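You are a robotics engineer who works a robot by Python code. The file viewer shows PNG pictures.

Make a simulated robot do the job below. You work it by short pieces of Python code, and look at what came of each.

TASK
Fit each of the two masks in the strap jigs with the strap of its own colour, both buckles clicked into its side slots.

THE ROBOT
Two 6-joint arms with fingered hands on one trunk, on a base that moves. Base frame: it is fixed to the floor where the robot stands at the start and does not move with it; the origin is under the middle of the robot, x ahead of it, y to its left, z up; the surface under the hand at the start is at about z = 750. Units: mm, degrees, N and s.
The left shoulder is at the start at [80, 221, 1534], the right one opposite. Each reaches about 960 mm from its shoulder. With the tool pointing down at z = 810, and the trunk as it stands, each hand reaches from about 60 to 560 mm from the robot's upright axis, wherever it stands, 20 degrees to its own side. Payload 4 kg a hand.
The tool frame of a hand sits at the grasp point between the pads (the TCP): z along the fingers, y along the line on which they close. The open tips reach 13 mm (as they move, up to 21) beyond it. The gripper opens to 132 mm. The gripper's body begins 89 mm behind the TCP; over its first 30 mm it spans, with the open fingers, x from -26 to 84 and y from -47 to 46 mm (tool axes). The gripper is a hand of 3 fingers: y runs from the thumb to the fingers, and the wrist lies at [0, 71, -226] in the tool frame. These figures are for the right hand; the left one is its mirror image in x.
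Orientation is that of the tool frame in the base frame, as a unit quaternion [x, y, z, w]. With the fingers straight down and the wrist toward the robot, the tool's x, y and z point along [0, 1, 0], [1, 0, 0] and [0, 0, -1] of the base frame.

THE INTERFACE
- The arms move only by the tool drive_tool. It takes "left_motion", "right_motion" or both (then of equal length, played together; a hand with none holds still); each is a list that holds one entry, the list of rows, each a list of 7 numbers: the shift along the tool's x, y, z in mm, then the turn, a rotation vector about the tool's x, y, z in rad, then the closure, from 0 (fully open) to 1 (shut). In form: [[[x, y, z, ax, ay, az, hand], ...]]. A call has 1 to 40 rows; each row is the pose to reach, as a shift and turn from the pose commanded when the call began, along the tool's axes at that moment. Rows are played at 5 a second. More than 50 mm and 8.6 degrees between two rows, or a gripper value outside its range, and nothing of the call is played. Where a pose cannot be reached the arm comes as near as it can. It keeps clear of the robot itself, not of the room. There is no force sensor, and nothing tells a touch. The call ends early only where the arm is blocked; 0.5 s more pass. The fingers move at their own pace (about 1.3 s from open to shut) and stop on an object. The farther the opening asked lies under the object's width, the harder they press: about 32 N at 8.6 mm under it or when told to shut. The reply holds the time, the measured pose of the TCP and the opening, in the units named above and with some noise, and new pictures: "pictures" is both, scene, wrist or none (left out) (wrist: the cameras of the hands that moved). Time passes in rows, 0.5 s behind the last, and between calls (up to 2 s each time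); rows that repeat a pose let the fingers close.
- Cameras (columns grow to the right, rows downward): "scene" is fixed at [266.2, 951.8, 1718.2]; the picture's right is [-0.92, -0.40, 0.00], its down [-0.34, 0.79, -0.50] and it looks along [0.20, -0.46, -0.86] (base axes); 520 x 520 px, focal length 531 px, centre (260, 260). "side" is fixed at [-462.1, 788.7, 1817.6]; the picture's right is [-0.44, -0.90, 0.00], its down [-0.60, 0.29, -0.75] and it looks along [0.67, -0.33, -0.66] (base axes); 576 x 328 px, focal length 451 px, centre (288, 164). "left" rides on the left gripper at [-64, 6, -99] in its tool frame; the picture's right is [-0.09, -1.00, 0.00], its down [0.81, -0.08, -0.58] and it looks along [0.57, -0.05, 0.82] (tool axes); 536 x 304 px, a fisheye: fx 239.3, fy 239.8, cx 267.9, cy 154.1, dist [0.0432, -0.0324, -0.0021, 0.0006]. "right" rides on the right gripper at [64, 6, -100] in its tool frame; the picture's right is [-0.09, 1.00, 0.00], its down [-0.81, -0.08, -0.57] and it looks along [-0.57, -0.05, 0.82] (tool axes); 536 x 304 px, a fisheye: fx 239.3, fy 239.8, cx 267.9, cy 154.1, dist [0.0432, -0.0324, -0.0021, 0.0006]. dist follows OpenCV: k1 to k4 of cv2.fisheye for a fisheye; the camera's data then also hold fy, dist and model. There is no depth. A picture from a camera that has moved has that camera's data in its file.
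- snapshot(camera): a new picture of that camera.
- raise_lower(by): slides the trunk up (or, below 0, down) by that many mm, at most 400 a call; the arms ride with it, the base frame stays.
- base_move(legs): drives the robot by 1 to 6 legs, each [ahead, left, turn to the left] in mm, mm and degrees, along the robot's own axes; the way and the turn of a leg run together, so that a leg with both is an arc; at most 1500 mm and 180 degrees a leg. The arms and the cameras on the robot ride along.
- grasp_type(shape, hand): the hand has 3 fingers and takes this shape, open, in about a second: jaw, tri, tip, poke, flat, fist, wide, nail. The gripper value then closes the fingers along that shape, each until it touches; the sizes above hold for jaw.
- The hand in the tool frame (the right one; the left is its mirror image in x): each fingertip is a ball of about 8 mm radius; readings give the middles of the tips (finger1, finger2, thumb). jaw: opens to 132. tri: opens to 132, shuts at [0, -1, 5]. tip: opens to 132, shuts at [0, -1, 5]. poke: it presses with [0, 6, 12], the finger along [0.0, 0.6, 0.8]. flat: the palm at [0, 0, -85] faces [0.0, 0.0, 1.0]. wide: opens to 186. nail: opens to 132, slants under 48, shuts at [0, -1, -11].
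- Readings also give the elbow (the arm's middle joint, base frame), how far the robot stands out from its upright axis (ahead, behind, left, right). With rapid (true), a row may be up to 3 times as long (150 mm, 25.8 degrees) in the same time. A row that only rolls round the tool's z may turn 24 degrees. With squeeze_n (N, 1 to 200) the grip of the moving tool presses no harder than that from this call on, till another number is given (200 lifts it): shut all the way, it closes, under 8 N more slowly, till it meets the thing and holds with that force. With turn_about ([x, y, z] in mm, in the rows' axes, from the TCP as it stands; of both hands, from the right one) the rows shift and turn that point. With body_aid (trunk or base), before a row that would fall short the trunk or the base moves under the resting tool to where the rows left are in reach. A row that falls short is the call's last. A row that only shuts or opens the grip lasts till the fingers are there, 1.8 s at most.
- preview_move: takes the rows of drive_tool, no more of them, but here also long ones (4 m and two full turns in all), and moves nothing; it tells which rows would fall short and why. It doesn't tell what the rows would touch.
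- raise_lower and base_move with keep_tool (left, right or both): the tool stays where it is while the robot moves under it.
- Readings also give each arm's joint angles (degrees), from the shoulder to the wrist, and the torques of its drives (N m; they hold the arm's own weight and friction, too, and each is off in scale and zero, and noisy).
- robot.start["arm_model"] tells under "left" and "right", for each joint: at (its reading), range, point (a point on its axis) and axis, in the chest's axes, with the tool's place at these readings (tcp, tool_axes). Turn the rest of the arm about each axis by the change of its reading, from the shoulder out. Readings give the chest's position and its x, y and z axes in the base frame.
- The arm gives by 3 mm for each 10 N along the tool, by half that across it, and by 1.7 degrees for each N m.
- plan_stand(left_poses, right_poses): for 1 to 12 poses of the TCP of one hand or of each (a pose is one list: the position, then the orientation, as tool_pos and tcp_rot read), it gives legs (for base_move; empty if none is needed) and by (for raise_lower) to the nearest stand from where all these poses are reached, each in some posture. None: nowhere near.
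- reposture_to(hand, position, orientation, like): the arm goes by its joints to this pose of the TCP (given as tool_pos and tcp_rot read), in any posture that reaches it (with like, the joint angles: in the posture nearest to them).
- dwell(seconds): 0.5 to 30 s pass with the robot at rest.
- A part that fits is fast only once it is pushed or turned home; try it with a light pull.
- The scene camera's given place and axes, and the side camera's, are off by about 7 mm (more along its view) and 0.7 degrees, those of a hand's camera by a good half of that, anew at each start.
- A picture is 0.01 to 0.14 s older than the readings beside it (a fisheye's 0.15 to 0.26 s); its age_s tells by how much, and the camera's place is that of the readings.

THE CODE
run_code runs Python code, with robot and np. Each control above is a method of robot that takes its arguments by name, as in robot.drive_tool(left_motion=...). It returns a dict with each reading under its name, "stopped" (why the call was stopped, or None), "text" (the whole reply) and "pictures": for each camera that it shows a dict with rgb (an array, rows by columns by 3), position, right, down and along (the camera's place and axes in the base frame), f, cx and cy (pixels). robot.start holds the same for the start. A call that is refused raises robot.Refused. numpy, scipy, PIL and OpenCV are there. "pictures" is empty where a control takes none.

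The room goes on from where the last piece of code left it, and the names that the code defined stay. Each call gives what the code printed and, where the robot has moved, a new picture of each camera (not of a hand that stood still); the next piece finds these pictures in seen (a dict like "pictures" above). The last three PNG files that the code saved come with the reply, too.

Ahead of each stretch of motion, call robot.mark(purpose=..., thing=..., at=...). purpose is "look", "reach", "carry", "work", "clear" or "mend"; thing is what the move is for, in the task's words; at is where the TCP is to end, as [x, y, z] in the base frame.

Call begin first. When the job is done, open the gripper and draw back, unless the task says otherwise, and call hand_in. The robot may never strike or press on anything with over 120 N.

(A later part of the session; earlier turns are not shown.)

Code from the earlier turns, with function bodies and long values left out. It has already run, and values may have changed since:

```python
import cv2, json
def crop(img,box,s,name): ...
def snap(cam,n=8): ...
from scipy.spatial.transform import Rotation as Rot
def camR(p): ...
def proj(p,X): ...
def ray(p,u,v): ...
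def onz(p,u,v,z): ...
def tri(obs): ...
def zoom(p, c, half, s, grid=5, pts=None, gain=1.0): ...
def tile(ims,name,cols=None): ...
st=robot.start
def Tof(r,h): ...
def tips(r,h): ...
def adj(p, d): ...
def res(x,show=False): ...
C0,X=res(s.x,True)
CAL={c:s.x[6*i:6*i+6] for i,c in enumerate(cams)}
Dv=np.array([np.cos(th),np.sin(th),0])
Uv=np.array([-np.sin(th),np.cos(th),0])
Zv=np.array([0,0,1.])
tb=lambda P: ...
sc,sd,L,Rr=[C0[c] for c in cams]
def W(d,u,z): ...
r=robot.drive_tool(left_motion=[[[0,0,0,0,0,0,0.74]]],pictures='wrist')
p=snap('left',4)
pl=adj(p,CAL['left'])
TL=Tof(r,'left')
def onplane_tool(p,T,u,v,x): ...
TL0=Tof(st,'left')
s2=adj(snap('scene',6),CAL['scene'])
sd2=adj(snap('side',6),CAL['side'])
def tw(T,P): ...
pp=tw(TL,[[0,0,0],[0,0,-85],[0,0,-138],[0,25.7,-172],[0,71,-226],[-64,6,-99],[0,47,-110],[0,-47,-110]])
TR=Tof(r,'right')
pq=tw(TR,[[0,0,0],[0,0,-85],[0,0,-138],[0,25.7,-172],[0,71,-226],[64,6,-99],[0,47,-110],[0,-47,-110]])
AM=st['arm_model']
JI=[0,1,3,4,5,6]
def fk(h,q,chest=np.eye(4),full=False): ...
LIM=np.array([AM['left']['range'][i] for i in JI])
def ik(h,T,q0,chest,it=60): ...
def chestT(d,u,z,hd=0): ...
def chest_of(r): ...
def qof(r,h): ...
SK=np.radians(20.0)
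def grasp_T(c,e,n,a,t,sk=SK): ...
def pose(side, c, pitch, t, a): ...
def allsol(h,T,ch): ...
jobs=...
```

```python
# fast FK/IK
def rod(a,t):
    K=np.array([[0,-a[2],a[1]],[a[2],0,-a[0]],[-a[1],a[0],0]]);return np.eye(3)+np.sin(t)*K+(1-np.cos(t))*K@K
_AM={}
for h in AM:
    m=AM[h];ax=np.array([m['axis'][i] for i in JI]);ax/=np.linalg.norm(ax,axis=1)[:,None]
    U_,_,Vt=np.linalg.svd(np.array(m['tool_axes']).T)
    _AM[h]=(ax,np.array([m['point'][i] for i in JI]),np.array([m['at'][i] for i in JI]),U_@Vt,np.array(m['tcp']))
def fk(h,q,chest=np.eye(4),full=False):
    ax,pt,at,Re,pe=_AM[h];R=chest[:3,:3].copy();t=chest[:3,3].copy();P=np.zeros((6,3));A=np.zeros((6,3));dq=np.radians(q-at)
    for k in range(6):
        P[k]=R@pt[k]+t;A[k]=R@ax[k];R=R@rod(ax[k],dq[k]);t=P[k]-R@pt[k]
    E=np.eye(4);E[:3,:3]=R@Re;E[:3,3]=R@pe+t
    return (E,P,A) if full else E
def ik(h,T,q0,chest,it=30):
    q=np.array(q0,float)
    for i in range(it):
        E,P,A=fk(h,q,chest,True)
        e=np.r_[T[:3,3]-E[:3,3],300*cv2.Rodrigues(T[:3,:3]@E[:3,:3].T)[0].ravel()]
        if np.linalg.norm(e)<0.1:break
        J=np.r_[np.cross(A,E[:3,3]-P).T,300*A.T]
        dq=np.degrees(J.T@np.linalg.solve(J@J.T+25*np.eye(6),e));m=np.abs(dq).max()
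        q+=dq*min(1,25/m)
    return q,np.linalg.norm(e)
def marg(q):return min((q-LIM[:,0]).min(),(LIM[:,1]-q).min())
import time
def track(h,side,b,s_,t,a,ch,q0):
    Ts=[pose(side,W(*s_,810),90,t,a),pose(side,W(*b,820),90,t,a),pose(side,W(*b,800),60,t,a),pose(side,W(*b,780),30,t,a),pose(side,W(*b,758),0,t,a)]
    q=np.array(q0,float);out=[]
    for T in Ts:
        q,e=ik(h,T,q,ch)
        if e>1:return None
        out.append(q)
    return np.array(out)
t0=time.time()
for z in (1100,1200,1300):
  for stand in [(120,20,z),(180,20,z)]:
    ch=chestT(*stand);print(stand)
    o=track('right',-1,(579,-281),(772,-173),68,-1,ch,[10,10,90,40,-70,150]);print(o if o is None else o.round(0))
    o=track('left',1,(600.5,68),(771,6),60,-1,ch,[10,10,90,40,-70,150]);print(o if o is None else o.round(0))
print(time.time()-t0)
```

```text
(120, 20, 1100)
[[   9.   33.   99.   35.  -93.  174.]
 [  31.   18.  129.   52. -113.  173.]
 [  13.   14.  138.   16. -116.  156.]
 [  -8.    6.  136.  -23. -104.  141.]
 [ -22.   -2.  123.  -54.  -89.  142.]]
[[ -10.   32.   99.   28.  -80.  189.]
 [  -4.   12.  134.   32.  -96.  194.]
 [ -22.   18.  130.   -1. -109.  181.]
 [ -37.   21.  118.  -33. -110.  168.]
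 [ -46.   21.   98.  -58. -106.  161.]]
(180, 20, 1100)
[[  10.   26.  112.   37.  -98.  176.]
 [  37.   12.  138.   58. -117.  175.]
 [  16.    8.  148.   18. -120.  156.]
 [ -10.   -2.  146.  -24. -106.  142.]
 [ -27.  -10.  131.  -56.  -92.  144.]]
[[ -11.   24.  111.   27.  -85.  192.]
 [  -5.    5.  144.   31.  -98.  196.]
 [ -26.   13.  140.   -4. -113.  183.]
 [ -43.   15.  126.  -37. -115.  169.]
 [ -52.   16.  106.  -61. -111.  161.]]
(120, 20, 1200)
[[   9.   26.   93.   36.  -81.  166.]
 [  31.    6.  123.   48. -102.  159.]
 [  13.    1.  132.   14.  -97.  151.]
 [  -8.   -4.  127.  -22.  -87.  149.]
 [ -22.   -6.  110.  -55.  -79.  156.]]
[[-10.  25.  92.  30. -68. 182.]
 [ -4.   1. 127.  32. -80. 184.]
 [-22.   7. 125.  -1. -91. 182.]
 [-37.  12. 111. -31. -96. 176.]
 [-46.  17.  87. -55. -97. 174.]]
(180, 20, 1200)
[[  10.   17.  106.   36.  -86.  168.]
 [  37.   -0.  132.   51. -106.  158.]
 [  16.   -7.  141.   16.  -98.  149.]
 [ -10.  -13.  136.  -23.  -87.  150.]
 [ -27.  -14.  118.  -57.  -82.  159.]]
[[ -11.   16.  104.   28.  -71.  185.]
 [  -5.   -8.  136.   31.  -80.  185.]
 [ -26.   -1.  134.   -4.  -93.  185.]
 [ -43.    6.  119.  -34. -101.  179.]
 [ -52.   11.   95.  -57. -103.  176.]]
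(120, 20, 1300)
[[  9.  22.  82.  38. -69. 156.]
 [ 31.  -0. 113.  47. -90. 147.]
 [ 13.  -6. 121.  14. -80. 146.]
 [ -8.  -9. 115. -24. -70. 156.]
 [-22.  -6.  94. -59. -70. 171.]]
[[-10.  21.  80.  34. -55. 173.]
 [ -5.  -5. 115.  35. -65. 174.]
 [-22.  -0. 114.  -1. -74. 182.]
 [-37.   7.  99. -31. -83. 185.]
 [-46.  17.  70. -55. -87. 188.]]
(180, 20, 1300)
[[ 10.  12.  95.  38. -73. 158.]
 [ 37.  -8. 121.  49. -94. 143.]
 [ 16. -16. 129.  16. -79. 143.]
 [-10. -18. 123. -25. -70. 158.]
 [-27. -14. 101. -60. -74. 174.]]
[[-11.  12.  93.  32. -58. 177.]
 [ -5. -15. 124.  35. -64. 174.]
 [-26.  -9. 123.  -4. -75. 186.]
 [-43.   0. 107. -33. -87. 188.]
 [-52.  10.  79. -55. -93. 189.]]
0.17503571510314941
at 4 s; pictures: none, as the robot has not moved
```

```python
jobs={'gR':('right',-1,(667.5,328),(771,74),60,-1),'gL':('left',1,(666.7,677),(770.5,253),60,-1),
      'oR':('right',-1,(579,-281),(772,-173),68,-1),'oL':('left',1,(600.5,68),(771,6),60,-1)}
zs=[1100,1150,1200,1250,1300,1350,1400,1450]
for k,(h,side,b,s_,t,a) in jobs.items():
  for kind in('pick','ins'):
    T=pose(side,W(*b,758),0,t,a) if kind=='pick' else pose(side,W(*s_,810),90,t,a)
    print(k,kind,zs)
    for d0,u0 in ([(170,u) for u in (150,250,350,450,550)] if k[0]=='g' else [(120,0),(170,0),(170,60)]):
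        row=[]
        for z in zs:
            q,e=ik(h,T,[0,10,90,-50 if kind=='pick' else 40,-70,160],chestT(d0,u0,z))
            m=min((q-LIM[:,0])[:5].min(),(LIM[:,1]-q)[:5].min())
            row.append('   --   ' if e>1 else '%3d/%3d '%(q[5],m))
        print('  ',d0,u0,''.join(row))
```

```text
gR pick [1100, 1150, 1200, 1250, 1300, 1350, 1400, 1450]
   170 150 195/ 17    --      --      --      --      --      --      --   
   170 250 175/  9 182/ 13 189/ 18 197/ 24    --      --      --      --   
   170 350 164/ 10 171/ 14 177/ 18 184/ 23 192/ 28 201/ 34    --      --   
   170 450 156/ 13 162/ 17 168/ 22 175/ 27 182/ 32 190/ 37 199/ 43 214/ 23 
   170 550 147/ 19 154/ 24 160/ 29 167/ 34 173/ 39 181/ 44 189/ 50 200/ 48 
gR ins [1100, 1150, 1200, 1250, 1300, 1350, 1400, 1450]
   170 150 186/ 26 182/ 32 177/ 39 172/ 45 167/ 51 161/ 57 154/ 64 144/ 62 
   170 250 178/ 21 174/ 27 168/ 32 163/ 38 157/ 43 151/ 49 143/ 54 134/ 60 
   170 350 171/ 17 165/ 22 160/ 27 154/ 31 148/ 36 141/ 41 134/ 47 125/ 52 
   170 450 162/ 14 157/ 18 151/ 22 145/ 26 139/ 31 132/ 36 124/ 41 112/ 31 
   170 550 152/ 13 147/ 16 141/ 20 135/ 24 128/ 29 119/ 35    --      --   
gL pick [1100, 1150, 1200, 1250, 1300, 1350, 1400, 1450]
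   170 150 115/ 27 118/ 32 122/ 38 126/ 45 131/ 54 138/ 63 148/ 68 168/ 54 
   170 250 127/ 23 131/ 28 136/ 35 142/ 42 148/ 50 156/ 60 166/ 65 180/ 59 
   170 350 137/ 24 143/ 29 149/ 36 155/ 43 162/ 51 169/ 57 178/ 62 190/ 58 
   170 450 146/ 20 153/ 25 159/ 30 165/ 36 172/ 41 180/ 46 188/ 51 199/ 50 
   170 550 154/ 14 161/ 18 167/ 23 174/ 28 181/ 33 188/ 38 197/ 43 211/ 30 
gL ins [1100, 1150, 1200, 1250, 1300, 1350, 1400, 1450]
   170 150 183/ 25 179/ 30 174/ 36 169/ 42 163/ 48 157/ 54 150/ 60 140/ 62 
   170 250 190/ 30 187/ 36 183/ 43 179/ 49 174/ 55 168/ 62 161/ 69 151/ 61 
   170 350 197/ 35 195/ 42 192/ 49 189/ 54 185/ 60 180/ 68 173/ 66 162/ 54 
   170 450 204/ 41 202/ 48 201/ 55 199/ 62 196/ 70 192/ 65 186/ 53 171/ 37 
   170 550 210/ 49 209/ 55 209/ 62 208/ 64 207/ 56 204/ 44 196/ 24    --   
oR pick [1100, 1150, 1200, 1250, 1300, 1350, 1400, 1450]
   120 0 143/ 23 150/ 28 157/ 33 164/ 38 172/ 42 180/ 46 189/ 50 200/ 51 
   170 0 145/ 18 152/ 24 160/ 30 167/ 34 174/ 39 182/ 43 190/ 47 200/ 50 
   170 60 140/ 14 147/ 21 154/ 28 161/ 36 169/ 45 177/ 52 186/ 55 197/ 59 
oR ins [1100, 1150, 1200, 1250, 1300, 1350, 1400, 1450]
   120 0 175/ 23 171/ 28 167/ 34 163/ 40 158/ 46 152/ 52 146/ 59 137/ 51 
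   170 0 177/ 18 173/ 24 169/ 30 164/ 37 159/ 43 154/ 49 148/ 56 140/ 62 
   170 60 172/ 16 168/ 22 163/ 27 158/ 33 153/ 39 148/ 45 141/ 51 134/ 58 
oL pick [1100, 1150, 1200, 1250, 1300, 1350, 1400, 1450]
   120 0 159/ 10 166/ 14 172/ 18 179/ 23 186/ 28 194/ 33 203/ 39    --   
   170 0 159/  5 166/  9 173/ 14 180/ 18 187/ 23 194/ 28 203/ 34 214/ 34 
   170 60 164/  3 171/  7 178/ 11 185/ 16 192/ 21 200/ 26 210/ 33    --   
oL ins [1100, 1150, 1200, 1250, 1300, 1350, 1400, 1450]
   120 0 187/ 33 184/ 39 180/ 45 176/ 52 170/ 58 164/ 65 156/ 60 143/ 46 
   170 0 190/ 30 186/ 36 183/ 43 178/ 49 173/ 55 168/ 62 160/ 69 150/ 61 
   170 60 194/ 33 191/ 39 188/ 46 184/ 51 180/ 58 175/ 65 168/ 69 157/ 58
at 4 s; pictures: none, as the robot has not moved
```

```python
def hand_spheres(h,gap=25):
    s=1 if h=='right' else -1;y=gap/2+8.6
    S=[]
    for x,sg in((12,1),(-12,1),(0,-1)):
        S+=[(x,sg*y,4.6,8),(x,sg*(y+10),-17,10),(x,sg*(y*.4+30),-32,10.5),(x,sg*(y*.45+(33 if sg>0 else 37)),-48,12),(x,sg*35,-70,12)]
    S+=[(0,20,-112,30),(0,-20,-112,30),(0,10,-152,35),(0,35,-183,37),(0,71,-226,52),(70*s,6,-103,15),(78*s,6,-112,13),(48*s,3,-110,10)]
    return np.array(S,float)
def arm_spheres(h,T,q=None,ch=None,gap=25):
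    S=hand_spheres(h,gap);out=np.c_[tw(T,S[:,:3]),S[:,3]]
    if q is not None:
        E,P,A=fk(h,q,ch,True)
        ex=[np.r_[P[2]+(P[4]-P[2])*f,r_] for f,r_ in((0,72),(.2,50),(.35,48),(.5,38),(.65,38),(.8,42))]+[np.r_[P[1]+(P[2]-P[1])*f,r_] for f,r_ in((0,80),(.3,55),(.55,50),(.8,55))]
        out=np.r_[out,ex]
    return out
BOX={'table':((468,-330,700),(1029,1300,750)),'wallR':((-2000,-500,0),(2000,-330,3000)),'wallB':((1029,-500,0),(1200,2000,3000)),
 'jigO':((708,-197,750),(826,30,784)),'jigG':((708,51,750),(826,275,784)),'maskO':((715,-153,750),(808,-14,836)),'maskG':((715,93,750),(808,232,836)),
 'tray':((500,195,750),(630,306,781)),'yellow':((505,498,750),(611,680,812)),'post':((700,750,750),(760,810,840))}
def clear(S,skip=()):
    Q=tb(S[:,:3]);o={}
    for k,(a,b) in BOX.items():
        if k in skip:continue
        dd=np.linalg.norm(np.maximum(0,np.maximum(np.array(a)-Q,Q-np.array(b))),axis=1)-S[:,3];o[k]=(round(dd.min(),1),int(dd.argmin()))
    e1=np.array([145,0,270.]);Lp=np.linalg.norm(e1);e1/=Lp;rel=Q-[800,294,750]
    cp=np.clip(rel@e1,0,Lp)[:,None]*e1+np.clip(rel[:,1],0,424)[:,None]*np.array([0,1,0]);dd=np.linalg.norm(rel-cp,axis=1)-S[:,3];o['poster']=(round(dd.min(),1),int(dd.argmin()))
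    return o
def armarm(A,B):return (np.linalg.norm(A[:,None,:3]-B[None,:,:3],axis=2)-A[:,None,3]-B[None,:,3]).min()
def worst(os_,lim=40):
    o={}
    for k in os_[0]:
        m=min(x[k] for x in os_)
        if m[0]<lim:o[k]=(float(m[0]),m[1])
    return o
def ease(n):
    s=np.arange(1,n+1)/n;return 0.5*s+0.5*(3*s**2-2*s**3)
def rel_rows(T0,Ts,cl):
    cl=np.broadcast_to(cl,len(Ts));rows=[]
    for T,c in zip(Ts,cl):
        D=np.linalg.inv(T0)@T;rows.append([float(x) for x in np.r_[D[:3,3],Rot.from_matrix(D[:3,:3]).as_rotvec(),c]])
    return rows
def steps(T0,Ts):
    A=[T0]+list(Ts);return max(np.linalg.norm(a[:3,3]-b[:3,3]) for a,b in zip(A,A[1:])),max(np.degrees(Rot.from_matrix(a[:3,:3].T@b[:3,:3]).magnitude()) for a,b in zip(A,A[1:]))
def jpath(h,T0,q0,T1,q1,ch,ss,lift=None):
    E0,E1=fk(h,q0,ch),fk(h,q1,ch);out=[];qs=[]
    dp0,dp1=T0[:3,3]-E0[:3,3],T1[:3,3]-E1[:3,3]
    r0,r1=[Rot.from_matrix(a[:3,:3]@b[:3,:3].T).as_rotvec() for a,b in((T0,E0),(T1,E1))]
    for s in ss:
        q=q0+(q1-q0)*s;E=fk(h,q,ch);E[:3,3]+=dp0*(1-s)+dp1*s;E[:3,:3]=Rot.from_rotvec(r0*(1-s)+r1*s).as_matrix()@E[:3,:3];out.append(E);qs.append(q)
    return out,qs
SK=np.radians(21.3)
def grasp_T(c,e,n,a,t):
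    t=np.radians(t);z=np.sin(t)*e-np.cos(t)*n;b=np.cos(t)*e+np.sin(t)*n
    y=np.cos(SK)*a+np.sin(SK)*b;x=np.cross(y,z);sg=np.sign(x@b)
    T=np.eye(4);T[:3,:3]=np.array([x,y,z]).T;T[:3,3]=c-T[:3,:3]@np.array([-6*sg,-0.5,4.6]);return T
chP=chestT(170,450,1150)
TLh=pose(1,W(668,672,830),0,60,-1);TRh=pose(-1,W(640,150,880),0,60,-1)
qLh,e1=ik('left',TLh,[0,10,90,-50,-70,160],chP);qRh,e2=ik('right',TRh,[0,10,90,-50,-70,160],chP)
print(qLh,e1,qRh,e2)
TLp=pose(1,W(666.7,677,758),0,60,-1);qLp,_=ik('left',TLp,qLh,chP)
A=arm_spheres('left',TLp,qLp,chP);B=arm_spheres('right',TRh,qRh,chP);print(qLp,worst([clear(A)]),worst([clear(B)]),armarm(A,B),armarm(arm_spheres('left',TLh,qLh,chP),B))
ch0=chest_of(r);n=24;ss=ease(n)
PL,QL=jpath('left',Tof(r,'left'),qof(r,'left'),fk('left',qLh,ch0),qLh,ch0,ss)
PR,QR=jpath('right',Tof(r,'right'),qof(r,'right'),fk('right',qRh,ch0),qRh,ch0,ss)
print(steps(Tof(r,'left'),PL),steps(Tof(r,'right'),PR))
SA=[arm_spheres('left',T,q,ch0) for T,q in zip(PL,QL)];SB=[arm_spheres('right',T,q,ch0,gap=100) for T,q in zip(PR,QR)]
print(worst([clear(a) for a in SA],80),worst([clear(a) for a in SB],80),min(armarm(a,b) for a,b in zip(SA,SB)))
print(np.array([tb(T[:3,3]) for T in PR])[::3],np.array([tb(T[:3,3]) for T in PL])[::3])
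```

```text
[-26.55  10.37 118.02 -49.68 -97.94 143.21] 0.00023296497870277377 [ -18.57    8.68  130.9   -46.24 -101.14  130.82] 0.007159230444015732
[-26.01   4.92 111.65 -48.8  -89.86 151.87] {'table': (-1.6, 10), 'yellow': (1.5, 3)} {} 98.30212984773846 60.45894563611242
(np.float64(21.359407742234122), np.float64(8.19732761285193)) (np.float64(30.13977143867787), np.float64(8.833920873330769))
{} {'wallR': (-28.4, 16)} -4.194385035389416
[[ 572.45  -85.75  992.42]
 [ 592.52 -131.96 1001.82]
 [ 606.32 -192.58 1028.29]
 [ 600.36 -258.03 1073.22]
 [ 567.69 -317.61 1128.67]
 [ 513.   -363.73 1182.57]
 [ 449.9  -394.51 1226.18]
 [ 393.52 -412.5  1256.63]] [[ 762.59    2.16 1008.24]
 [ 766.42   13.47 1026.28]
 [ 761.12   28.21 1059.06]
 [ 738.75   43.41 1103.03]
 [ 697.9    56.27 1147.65]
 [ 646.5    65.09 1182.41]
 [ 597.2    69.46 1203.81]
 [ 559.76   70.35 1215.06]]
at 4 s; pictures: none, as the robot has not moved
```

```python
print(r['stands out'],r['robot x, y, heading'])
def leg_to(r,d,u,hd=16.9):
    x,y,h=r['robot x, y, heading'];dv=W(d,u,0)[:2]-[x,y];dt=np.radians(hd-h)
    a=np.radians(h)+dt/2;k=1 if abs(dt)<1e-6 else (dt/2)/np.sin(dt/2)
    return [float(k*(dv[0]*np.cos(a)+dv[1]*np.sin(a))),float(k*(-dv[0]*np.sin(a)+dv[1]*np.cos(a))),float(hd-h)]
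ch1=chestT(110,450,1533.8)
A=arm_spheres('left',fk('left',qof(r,'left'),ch1),gap=35);B=arm_spheres('right',fk('right',qof(r,'right'),ch1),gap=132)
print(worst([clear(A)],150),worst([clear(B)],150))
for k,(h,side,b,s_,t,a) in jobs.items():
    if k[0]=='g':
        print(k,ik(h,pose(side,W(*b,758),0,t,a),[0,10,90,-50,-70,160],chestT(110,450,1150)),ik(h,pose(side,W(*s_,810),90,t,a),[0,10,90,40,-70,160],chestT(110,150,1380)))
leg=leg_to(r,110,450);print(leg)
if min(v[0] for v in clear(A).values())>35:
    robot.mark(purpose='reach',thing='green strap buckle',at=W(666.7,677,760).round().tolist())
    r=robot.base_move(legs=[leg]);print(r['text'])
```

```text
[768.0, 290.0, 294.0, 317.0] [1.1, 4.2, -0.1]
{'poster': (67.3, 0)} {}
gR (array([-34.81,  21.11,  89.44, -52.23, -92.28, 161.58]), np.float64(0.0009419441502364262)) (array([ -0.83,  22.29,  64.71,  48.1 , -50.71, 151.13]), np.float64(0.0019459849613984743))
gL (array([-22.64,  12.8 , 101.42, -47.34, -86.02, 151.59]), np.float64(0.014681132247565835)) (array([  3.29,  22.37,  64.52,  50.15, -53.74, 147.61]), np.float64(0.002329690854497671))
[40.724980735453634, 459.0037417579477, 17.0]
time_s: 7.6
left_tool_pos: [598.8, 887.3, 1004.1]
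left_tcp_rot: [0.573, 0.781, 0.198, 0.146]
left_finger_gap: 32.9
left_shape: tip
left_fingertips: [[-11.8, 24.3, 4.5], [11.9, 25.3, 5.1], [0.0, -26.6, 4.1]]
left_joint angles: [-0.1, 36.4, 0.0, 57.3, 0.1, -105.0, 0.1]
left_joint torques: [-1.48, 22.64, 2.63, 7.72, 0.08, -0.05, -0.08]
left_elbow: [222.7, 768.4, 1255.8]
right_tool_pos: [478.7, 717.0, 990.7]
right_tcp_rot: [0.592, 0.806, -0.002, 0.0]
right_finger_gap: 132.0
right_shape: jaw
right_fingertips: [[11.5, 74.1, 4.8], [-11.8, 74.6, 5.1], [0.2, -74.7, 4.3]]
right_joint angles: [-29.8, 47.5, 0.0, 33.8, 20.7, -115.8, 33.0]
right_joint torques: [-0.13, 22.82, 0.8, 6.89, 0.12, -0.5, 0.0]
right_elbow: [316.9, 493.4, 1310.2]
trunk travel left (down, up): [-787.0, 53.0]
robot x, y, heading: [-28.7, 454.6, 17.4]
stands out: [768.0, 290.0, 295.0, 316.0]
chest position: [-24.0, 461.8, 1533.4]
chest axes: [[0.9542, 0.2992, -0.0037], [-0.2992, 0.9542, -0.0018], [0.003, 0.0028, 1.0]]
at 8 s; pictures: scene, right, left, side
```

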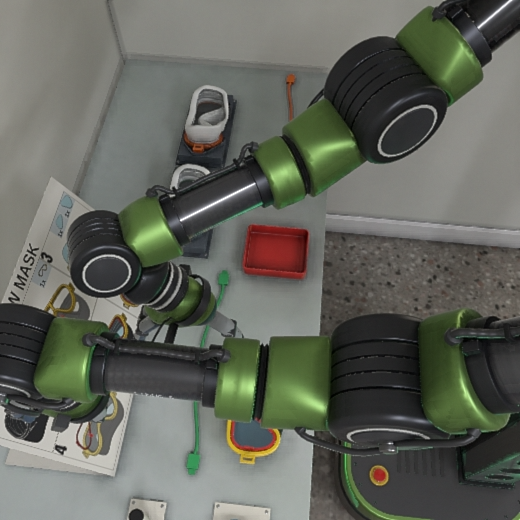

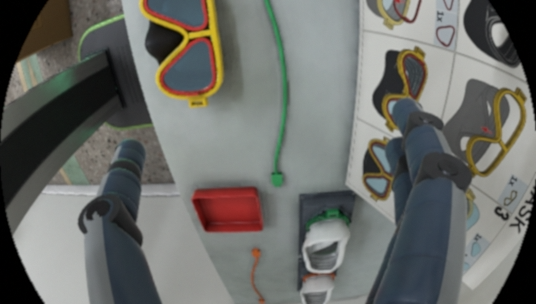

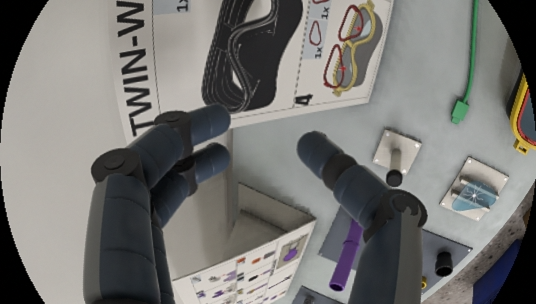

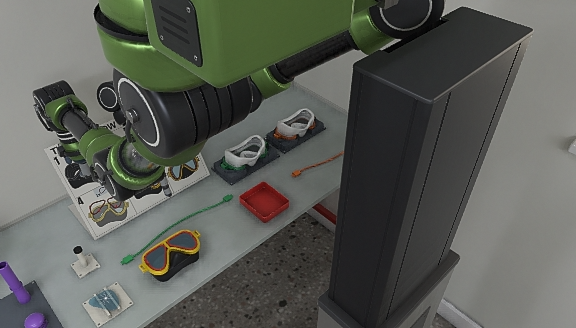

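```python
V1={c:snap(c,6) for c in ('left','right')}
L1,R1=adj(V1['left'],CAL['left']),adj(V1['right'],CAL['right'])
KP=np.array([X[n] for n in ['gRb','gLb','gLs','sc_gLf','oLb']])
print(proj(L1,KP),proj(R1,KP))
tile([zoom(L1,(460,111),24,10,pts=proj(L1,KP)),zoom(R1,(278,179),24,10,pts=proj(R1,KP)),zoom(R1,(320,208),24,10,pts=proj(R1,KP),gain=1.4)],'a.png')
print('yellow edge',[tb(onz(R1,u,v,810)) for u,v in [(215,0),(220,40),(223,70),(215,92),(198,104)]])
print('yellow edge',[tb(onz(L1,u,v,810)) for u,v in [(525,75),(513,110),(511,130),(522,148)]])
```

```text
[[ 481.59  -95.97]
 [ 460.35  114.07]
 [ 409.5  -151.37]
 [ 448.48 -125.65]
 [ 469.68 -124.68]] [[275.21 177.12]
 [254.23 -47.6 ]
 [331.36 213.62]
 [299.83 195.71]
 [254.84 252.44]]
yellow edge [array([621.45, 620.17, 810.  ]), array([620.85, 573.72, 810.  ]), array([619.  , 537.69, 810.  ]), array([604.52, 511.11, 810.  ]), array([579.3 , 497.67, 810.  ])]
yellow edge [array([619.69, 588.86, 810.  ]), array([620.11, 634.67, 810.  ]), array([610.58, 657.43, 810.  ]), array([579.94, 669.62, 810.  ])]
at 8 s; pictures: a.png
```

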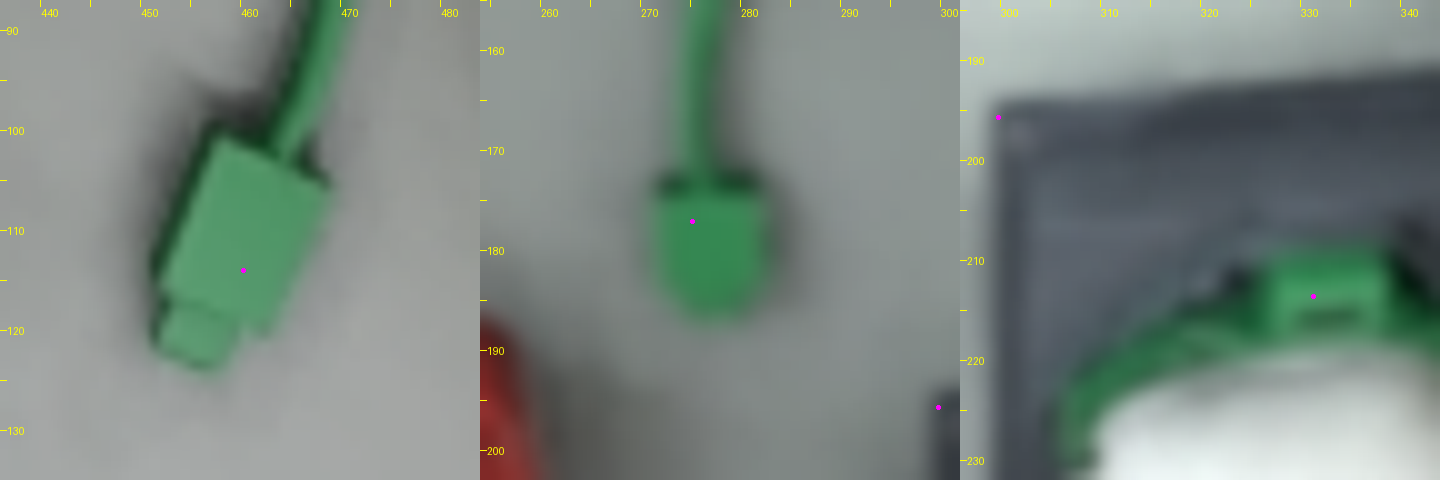

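```python
BOX['yellow']=((505,498,750),(616,672,805))
def pose(side,c,pitch,t,a=-1,yaw=0):
    Y=Rot.from_euler('z',yaw,degrees=True).as_matrix();U2,D2=Y@Uv,Y@Dv
    p=np.radians(pitch);e=side*U2*np.cos(p)-Zv*np.sin(p);n=side*U2*np.sin(p)+Zv*np.cos(p)
    return grasp_T(c,e,n,a*D2,t)
ch0=chest_of(r);DZ=-385;chP=ch0.copy();chP[:3,3]+=ch0[:3,2]*DZ
for yaw in(0,8,12):
    T=pose(1,W(667.5,676,758),0,60,-1,yaw);q,e=ik('left',T,qLh,chP);print(yaw,q,worst([clear(arm_spheres('left',T,q,chP))]))
TLh=pose(1,W(672,676,835),0,60,-1,10);TRh=pose(-1,W(660,170,890),0,60,-1)
qLh,e1=ik('left',TLh,qLh,chP);qRh,e2=ik('right',TRh,qRh,chP);print(qLh,qRh)
n=26;s0=np.arange(1,n+1)/n
sm=lambda s:0.5*s+0.5*(3*s**2-2*s**3)
def jpath2(h,T0,q0,T1,q1,ch,SS):
    E0,E1=fk(h,q0,ch),fk(h,q1,ch);out=[];qs=[]
    dp0,dp1=T0[:3,3]-E0[:3,3],T1[:3,3]-E1[:3,3]
    r0,r1=[Rot.from_matrix(a[:3,:3]@b[:3,:3].T).as_rotvec() for a,b in((T0,E0),(T1,E1))]
    for k,sv in enumerate(SS):
        s=(k+1)/len(SS);q=q0+(q1-q0)*sv;E=fk(h,q,ch);E[:3,3]+=dp0*(1-s)+dp1*s;E[:3,:3]=Rot.from_rotvec(r0*(1-s)+r1*s).as_matrix()@E[:3,:3];out.append(E);qs.append(q)
    return out,qs
SSL=np.tile(sm(s0)[:,None],(1,6));SSL[:,0]=sm(s0)**2.2
SSR=np.tile(sm(s0)[:,None],(1,6));SSR[:,0]=1-(1-sm(s0))**2
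PL,QL=jpath2('left',Tof(r,'left'),qof(r,'left'),fk('left',qLh,ch0),qLh,ch0,SSL)
PR,QR=jpath2('right',Tof(r,'right'),qof(r,'right'),fk('right',qRh,ch0),qRh,ch0,SSR)
print(steps(Tof(r,'left'),PL),steps(Tof(r,'right'),PR))
SA=[arm_spheres('left',T,q,ch0) for T,q in zip(PL,QL)];SB=[arm_spheres('right',T,q,ch0,gap=100) for T,q in zip(PR,QR)]
print(worst([clear(a) for a in SA],120),worst([clear(a) for a in SB],120),[round(armarm(a,b)) for a,b in zip(SA,SB)])
rowsL=rel_rows(Tof(r,'left'),PL,0.74);rowsR=rel_rows(Tof(r,'right'),PR,0.74*sm(s0))
pv=robot.preview_move(left_motion=[rowsL],right_motion=[rowsR]);print(pv['text'])
```

```text
0 [-23.16  14.19 100.11 -47.51 -85.92 151.61] {'table': (-1.6, 10), 'yellow': (-2.7, 3)}
8 [-22.75  18.12  94.5  -50.74 -90.08 157.44] {'table': (-1.6, 10), 'yellow': (3.3, 3)}
12 [-22.39  20.08  91.59 -52.06 -92.13 160.28] {'table': (-1.6, 10), 'yellow': (6.6, 3)}
[-22.39  23.99  99.31 -52.03 -97.89 149.98] [-16.75  20.34 116.2  -44.95 -98.23 132.59]
(np.float64(18.076023050891383), np.float64(7.989483377705243)) (np.float64(27.417944605065234), np.float64(8.142519855528453))
{'poster': (69.2, 5)} {} [36, 41, 46, 52, 59, 65, 72, 78, 83, 87, 91, 93, 94, 93, 92, 89, 86, 81, 77, 71, 66, 61, 56, 51, 47, 44]
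every row is in reach
left fingertips at the last pose, as now bent (base frame): [[426.0, 846.0, 1243.0], [423.0, 832.0, 1223.0], [471.0, 851.0, 1217.0]]
right fingertips at the last pose, as now bent (base frame): [[530.0, 313.0, 1314.0], [518.0, 321.0, 1295.0], [649.0, 384.0, 1258.0]]
at 8 s; pictures: scene, side
```

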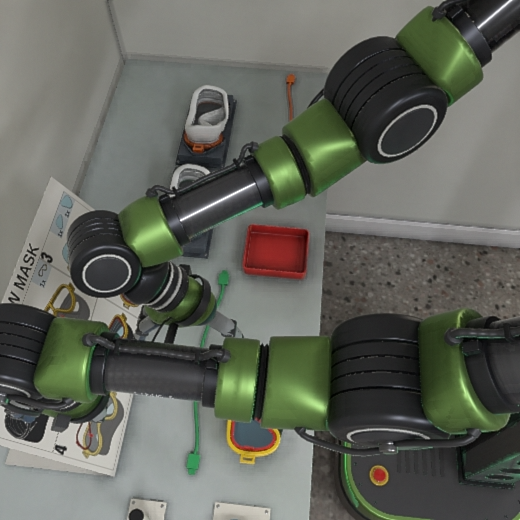

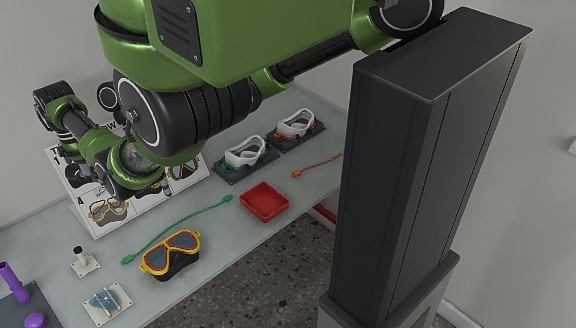

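```python
robot.mark(purpose='reach',thing='green strap buckles',at=W(667,676,760).round().tolist())
r=robot.grasp_type(shape='tip',hand='right')
r=robot.drive_tool(left_motion=[rowsL],right_motion=[rowsR],pictures='none')
def show(r,hs=('left','right')):
    print('t',r['time_s'],'stopped',r['stopped'],'chest',tb(r['chest position']))
    for h in hs:
        print(h,'tcp',tb(r[h+'_tool_pos']),'gap',r[h+'_finger_gap'],'tips',r[h+'_fingertips'],'q',qof(r,h),'tq',np.array(r[h+'_joint torques'])[JI])
show(r);print(qLh,qRh)
```

```text
t 15.0 stopped None chest [ 109.56  445.91 1534.3 ]
left tcp [ 674.53  674.23 1228.1 ] gap 33.4 tips [[-11.8, 24.3, 4.5], [11.9, 25.3, 5.1], [0.0, -26.6, 4.1]] q [-22.5  23.6 100.1 -52.  -98.2 149.9] tq [-0.35 17.36  7.33 -0.64  0.44 -0.24]
right tcp [ 663.29  169.4  1284.3 ] gap 33.2 tips [[11.8, 25.2, 6.1], [-12.1, 25.3, 5.8], [-0.4, -25.9, 4.5]] q [-16.7  20.1 117.2 -44.9 -98.7 132.1] tq [-0.08 14.26  6.26 -0.68  0.58 -0.25]
[-22.39  23.99  99.31 -52.03 -97.89 149.98] [-16.75  20.34 116.2  -44.95 -98.23 132.59]
at 15 s; pictures: scene, right, left, side
```

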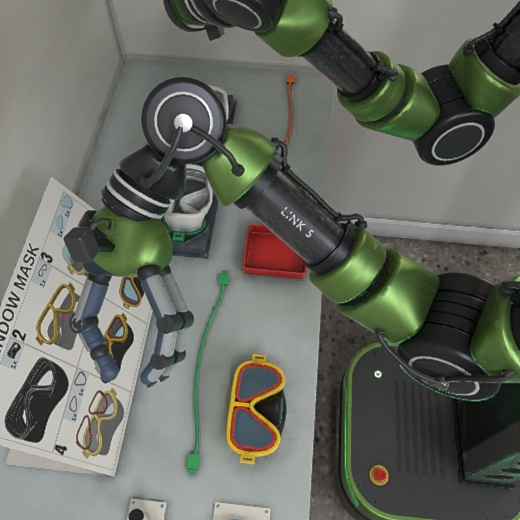

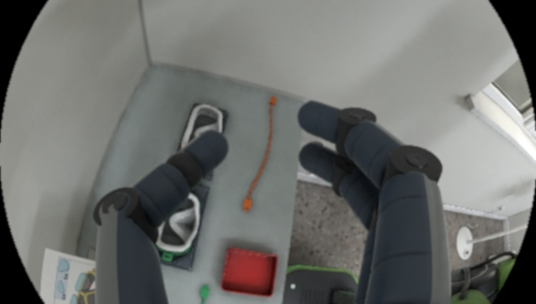

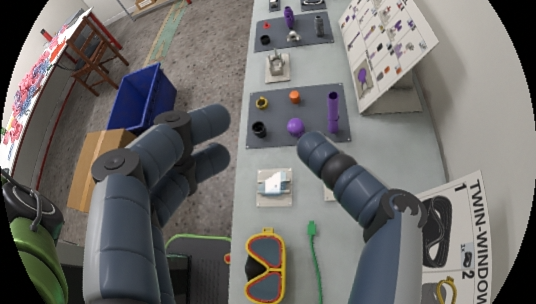

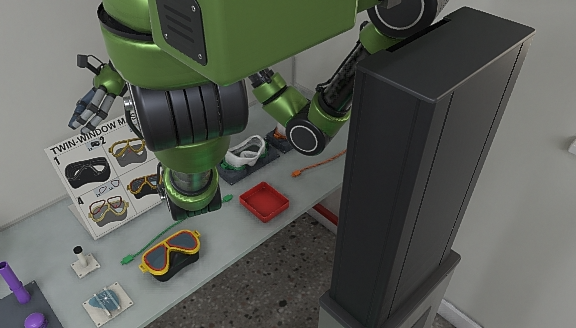

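```python
V2={c:snap(c,6) for c in ('left','right','scene')};r2=r
s2=adj(V2['scene'],CAL['scene'])
A=arm_spheres('left',Tof(r,'left'),gap=33)
zoom(s2,(150,240),(110,170),4,grid=10,pts=proj(s2,A[:,:3]),gain=1.4).save('a.png')
r=robot.raise_lower(by=-385);show(r)
V3={c:snap(c,6) for c in ('left','right')};r3=r
L3,R3=adj(V3['left'],CAL['left']),adj(V3['right'],CAL['right'])
KP=np.array([X[n] for n in ['gRb','gLb','gLs','sc_gLf','oLb','oLs']])
zoom(L3,(268,152),(268,152),3,grid=10,pts=np.r_[proj(L3,KP),proj(L3,tips(r,'left'))],gain=1.2).save('b.png')
zoom(R3,(268,152),(268,152),3,grid=10,pts=np.r_[proj(R3,KP),proj(R3,tips(r,'right'))],gain=1.2).save('c.png')
```

```text
t 20.3 stopped None chest [ 108.71  446.9  1150.  ]
left tcp [675.  674.4 841.2] gap 33.4 tips [[-11.8, 24.3, 4.5], [11.9, 25.3, 5.1], [0.0, -26.6, 4.1]] q [-22.5  23.7 100.  -52.  -98.2 149.9] tq [-0.5  18.72  6.21 -0.61  0.5  -0.06]
right tcp [661.2 169.4 899.7] gap 33.2 tips [[11.8, 25.2, 6.1], [-12.1, 25.3, 5.8], [-0.4, -25.9, 4.5]] q [-16.7  20.3 117.1 -44.9 -98.8 131.9] tq [-0.02 14.58  5.98 -0.62  0.61 -0.2 ]
at 20 s; pictures: scene, right, left, side, a.png, b.png, c.png
```

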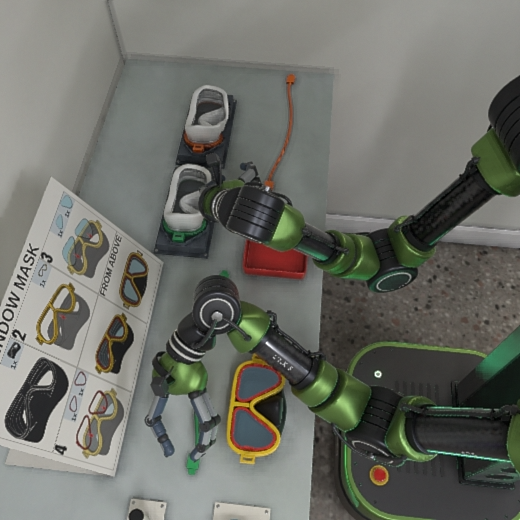

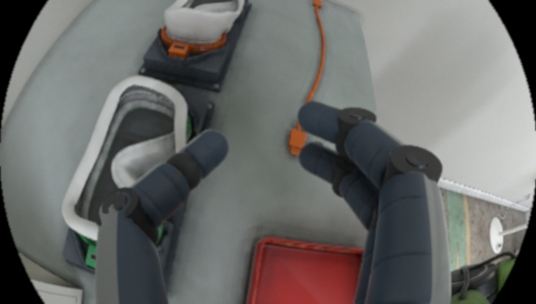

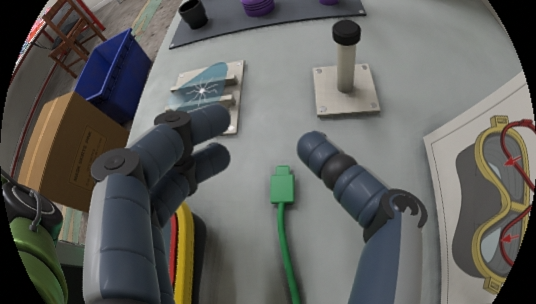

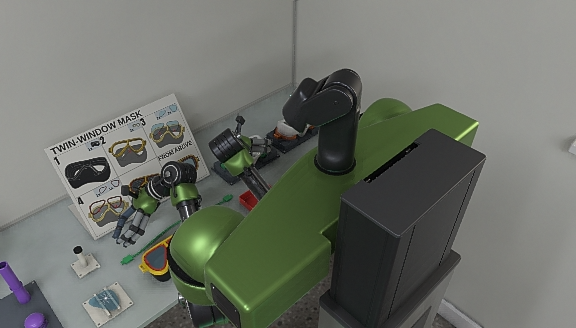

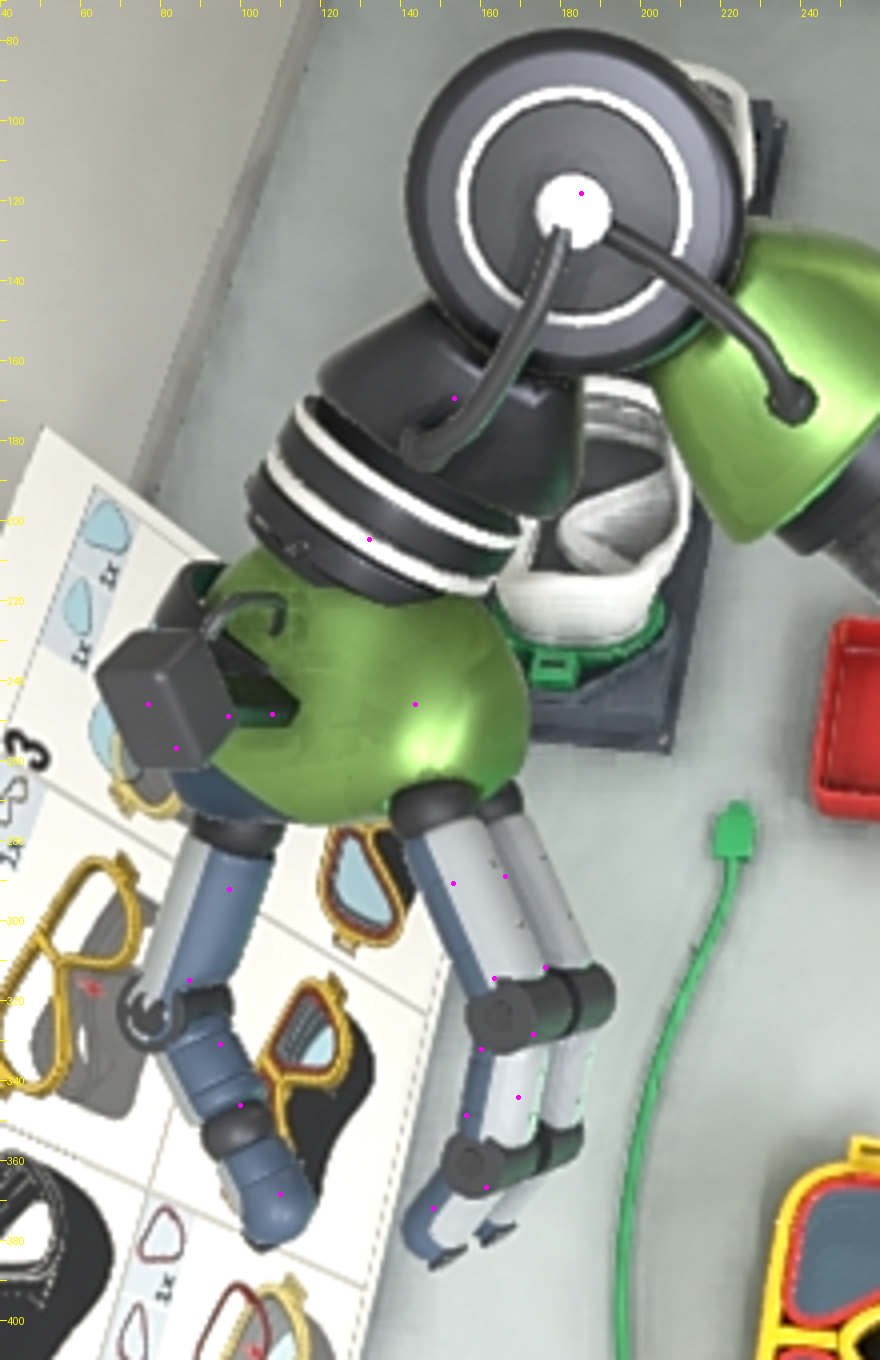

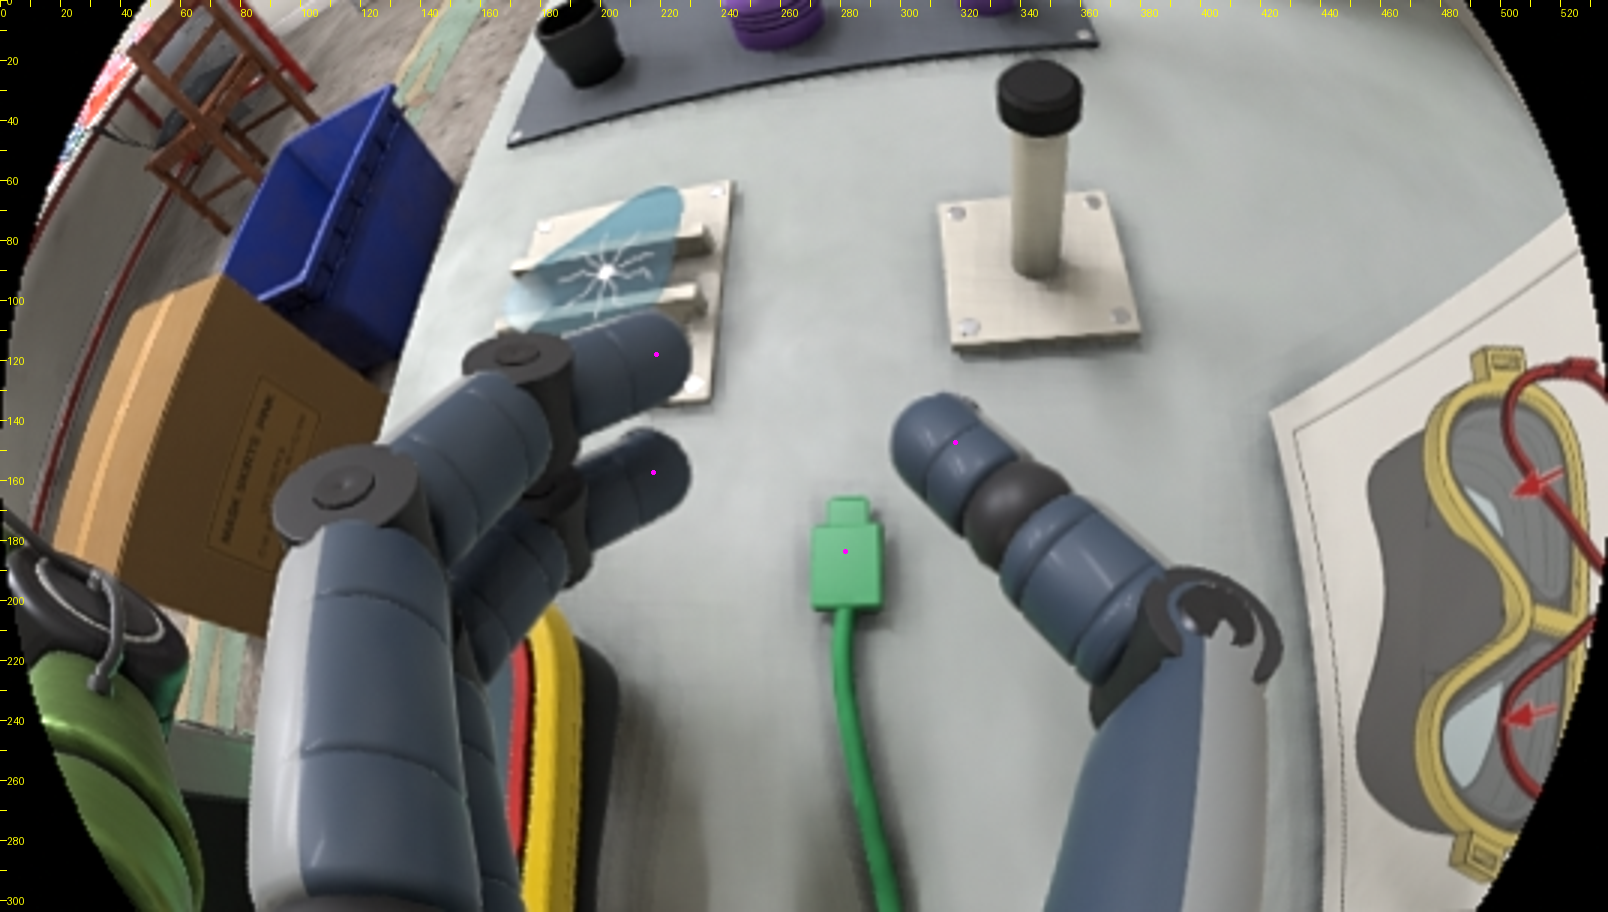

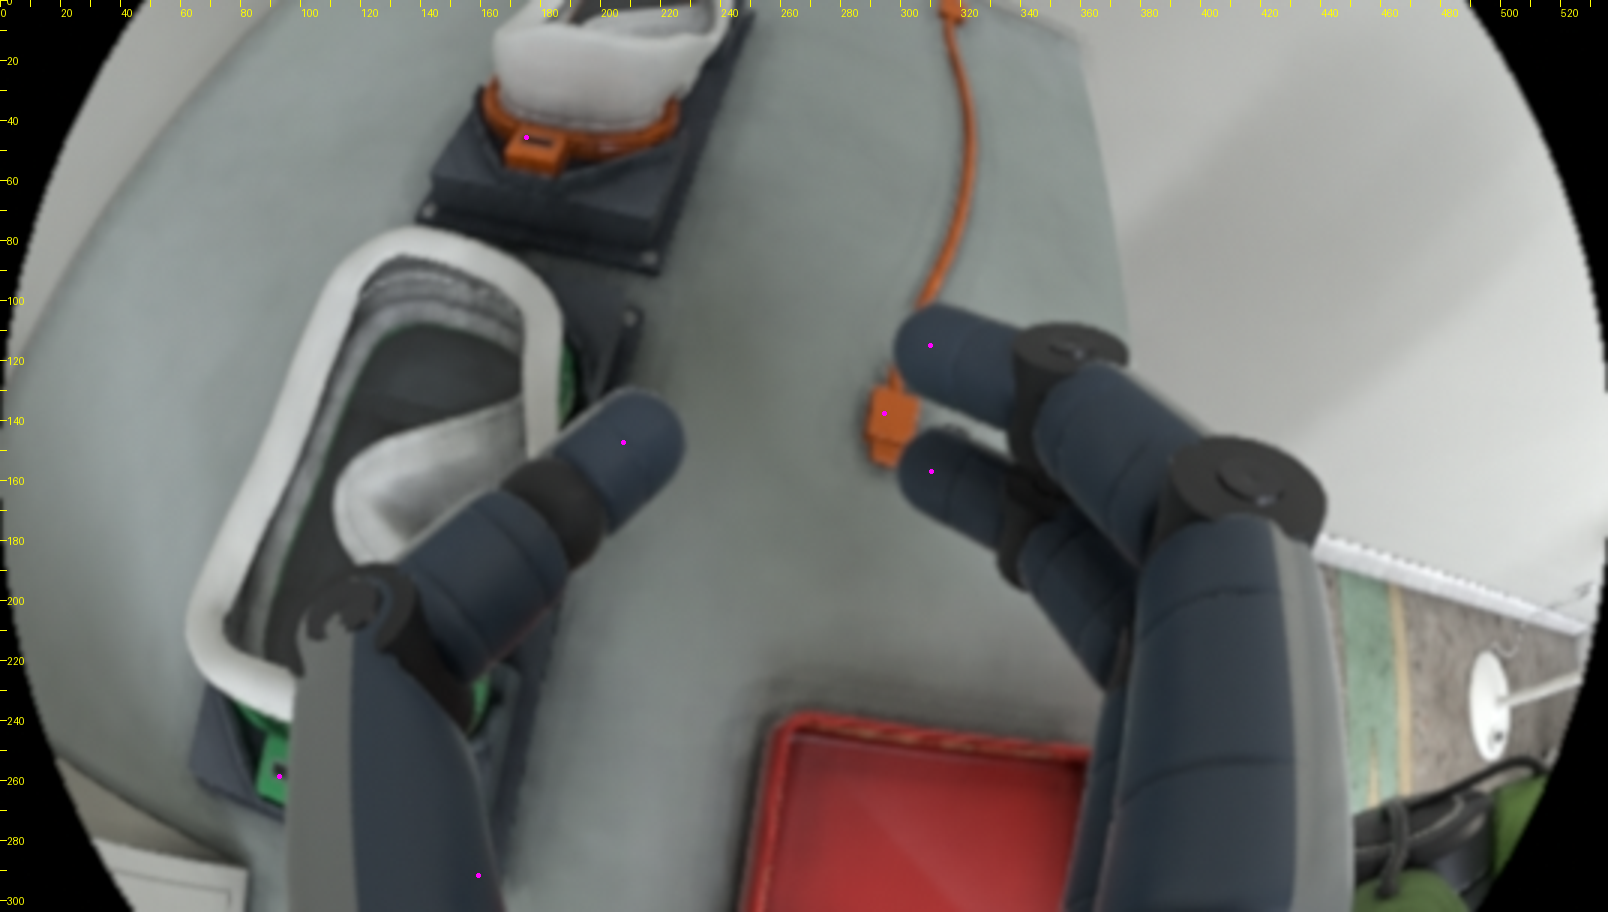

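```python
def camT(p):
    T=np.eye(4);T[:3,:3]=camR(p);T[:3,3]=p['position'];return T
MOUNT={}
for h in('left','right'):
    Ms=[np.linalg.inv(Tof(x,h))@camT(x['pictures'][h]) for x in (st,)]
    Ms+=[np.linalg.inv(Tof(x,h))@camT(v[h]) for x,v in((r2,V2),(r3,V3))]
    for M in Ms:print(h,M[:3,3],np.degrees(Rot.from_matrix(M[:3,:3]).as_rotvec()))
    MOUNT[h]=Ms[0]
ps=[robot.snapshot(camera='left')['pictures']['left'] for i in range(5)]
print([p['position'] for p in ps],[p['along'].tolist() for p in ps],np.std([p['rgb'].astype(float) for p in ps],0).mean())
tile([zoom(L3,(282,185),25,16,gain=1.1),zoom(L3,(215,138),40,10,gain=1.3),],'a.png')
print('frame edge',[tb(onz(L3,u,v,797)) for u,v in[(187,204),(193,220),(194,250),(192,300)]])
print('skirt foot',[tb(onz(L3,u,v,751)) for u,v in[(196,215),(206,228),(203,260),(199,300)]])
```

```text
left [-63.84   6.18 -99.64] [-26.46  29.04 -91.88]
left [-64.45   4.67 -98.77] [-26.58  29.05 -92.02]
left [-64.01   7.1  -99.96] [-26.52  29.18 -91.98]
right [  65.36    5.06 -100.1 ] [-26.5  -29.11  92.  ]
right [ 63.07   6.13 -98.08] [-26.47 -29.24  91.98]
right [ 63.95   6.04 -97.31] [-26.49 -29.1   92.13]
[array([489.6, 799.8, 945.2]), array([489.6, 799.8, 945.2]), array([489.6, 799.8, 945.2]), array([489.6, 799.8, 945.2]), array([489.6, 799.8, 945.2])] [[-0.3348, 0.3111, -0.8895], [-0.3348, 0.3111, -0.8895], [-0.3348, 0.3111, -0.8895], [-0.3348, 0.3111, -0.8895], [-0.3348, 0.3111, -0.8895]] 3.2633462145342653
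frame edge [array([605.37, 655.79, 797.  ]), array([611.9 , 644.42, 797.  ]), array([614.86, 623.65, 797.  ]), array([615.51, 588.82, 797.  ])]
skirt foot [array([586.5 , 655.12, 751.  ]), array([598.14, 643.68, 751.  ]), array([597.55, 615.05, 751.  ]), array([595.61, 578.6 , 751.  ])]
at 20 s; pictures: a.png
```

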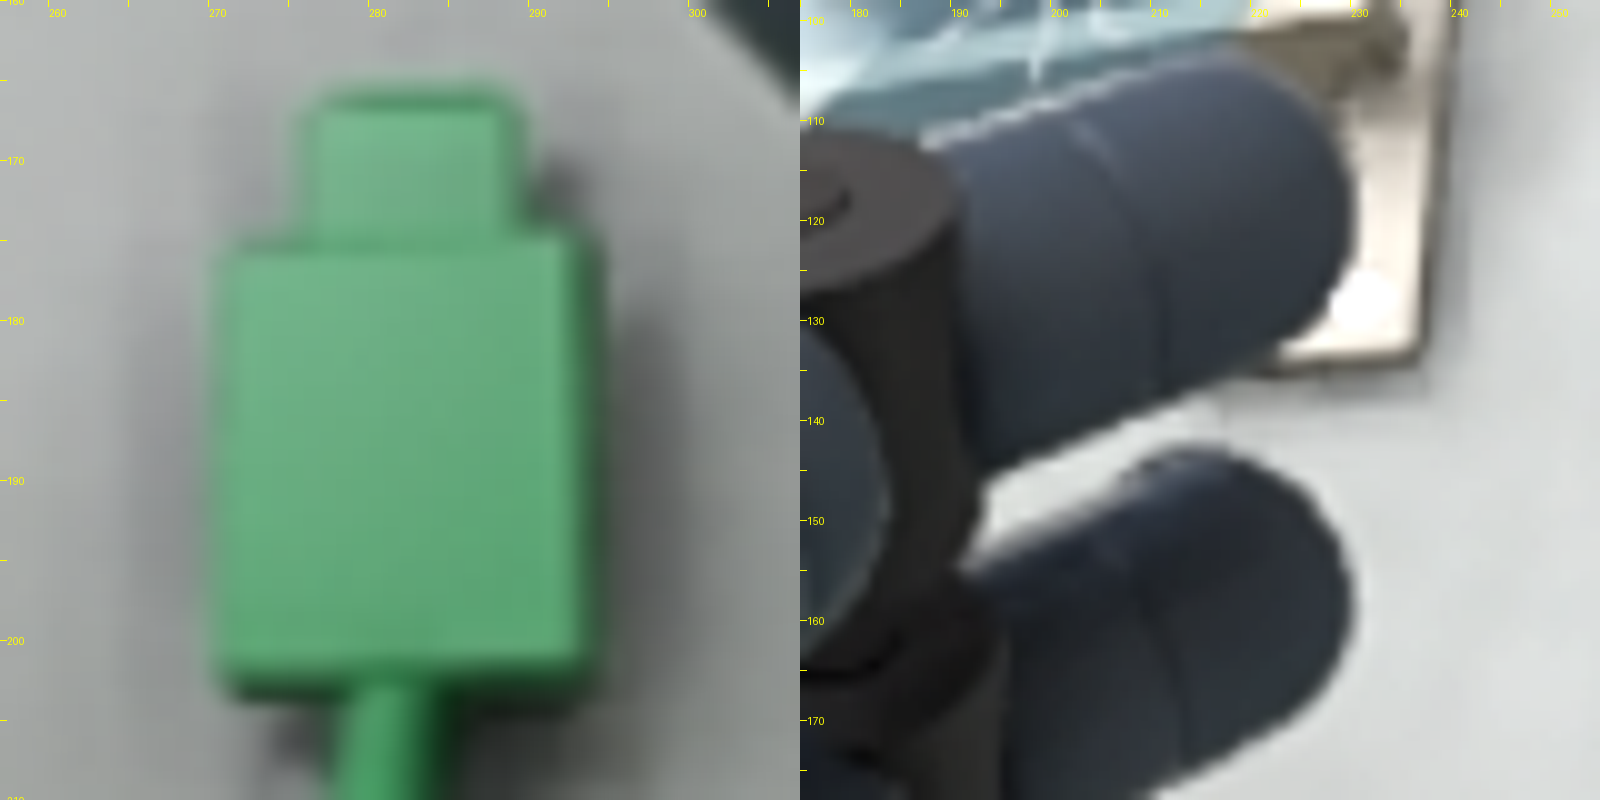

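```python
L2,R2=adj(V2['left'],CAL['left']),adj(V2['right'],CAL['right'])
tile([zoom(L1,(398,152),32,8),zoom(L1,(474,188),36,7),zoom(L3,(346,90),40,6),zoom(L3,(208,100),42,6),zoom(L2,(312,228),20,12),zoom(L2,(273,186),25,10)],'a.png',3)
tile([zoom(R3,(178,60),42,6,gain=1.4),zoom(R3,(212,96),21,12,gain=1.4),zoom(R3,(298,140),21,12),zoom(R2,(180,255),28,9,gain=1.4),zoom(R2,(247,204),21,12),zoom(R2,(204,293),21,12)],'b.png',3)
tile([zoom(L3,(312,146),24,10,gain=1.3),zoom(R3,(213,145),24,10,gain=1.3),zoom(R3,(312,137),40,6,gain=1.3),zoom(L,(130,132),40,6,gain=1.3),zoom(L,(398,154),24,10,gain=1.3),zoom(Rr,(400,132),40,6,gain=1.3)],'c.png',3)
```

```text
at 20 s; pictures: a.png, b.png, c.png
```

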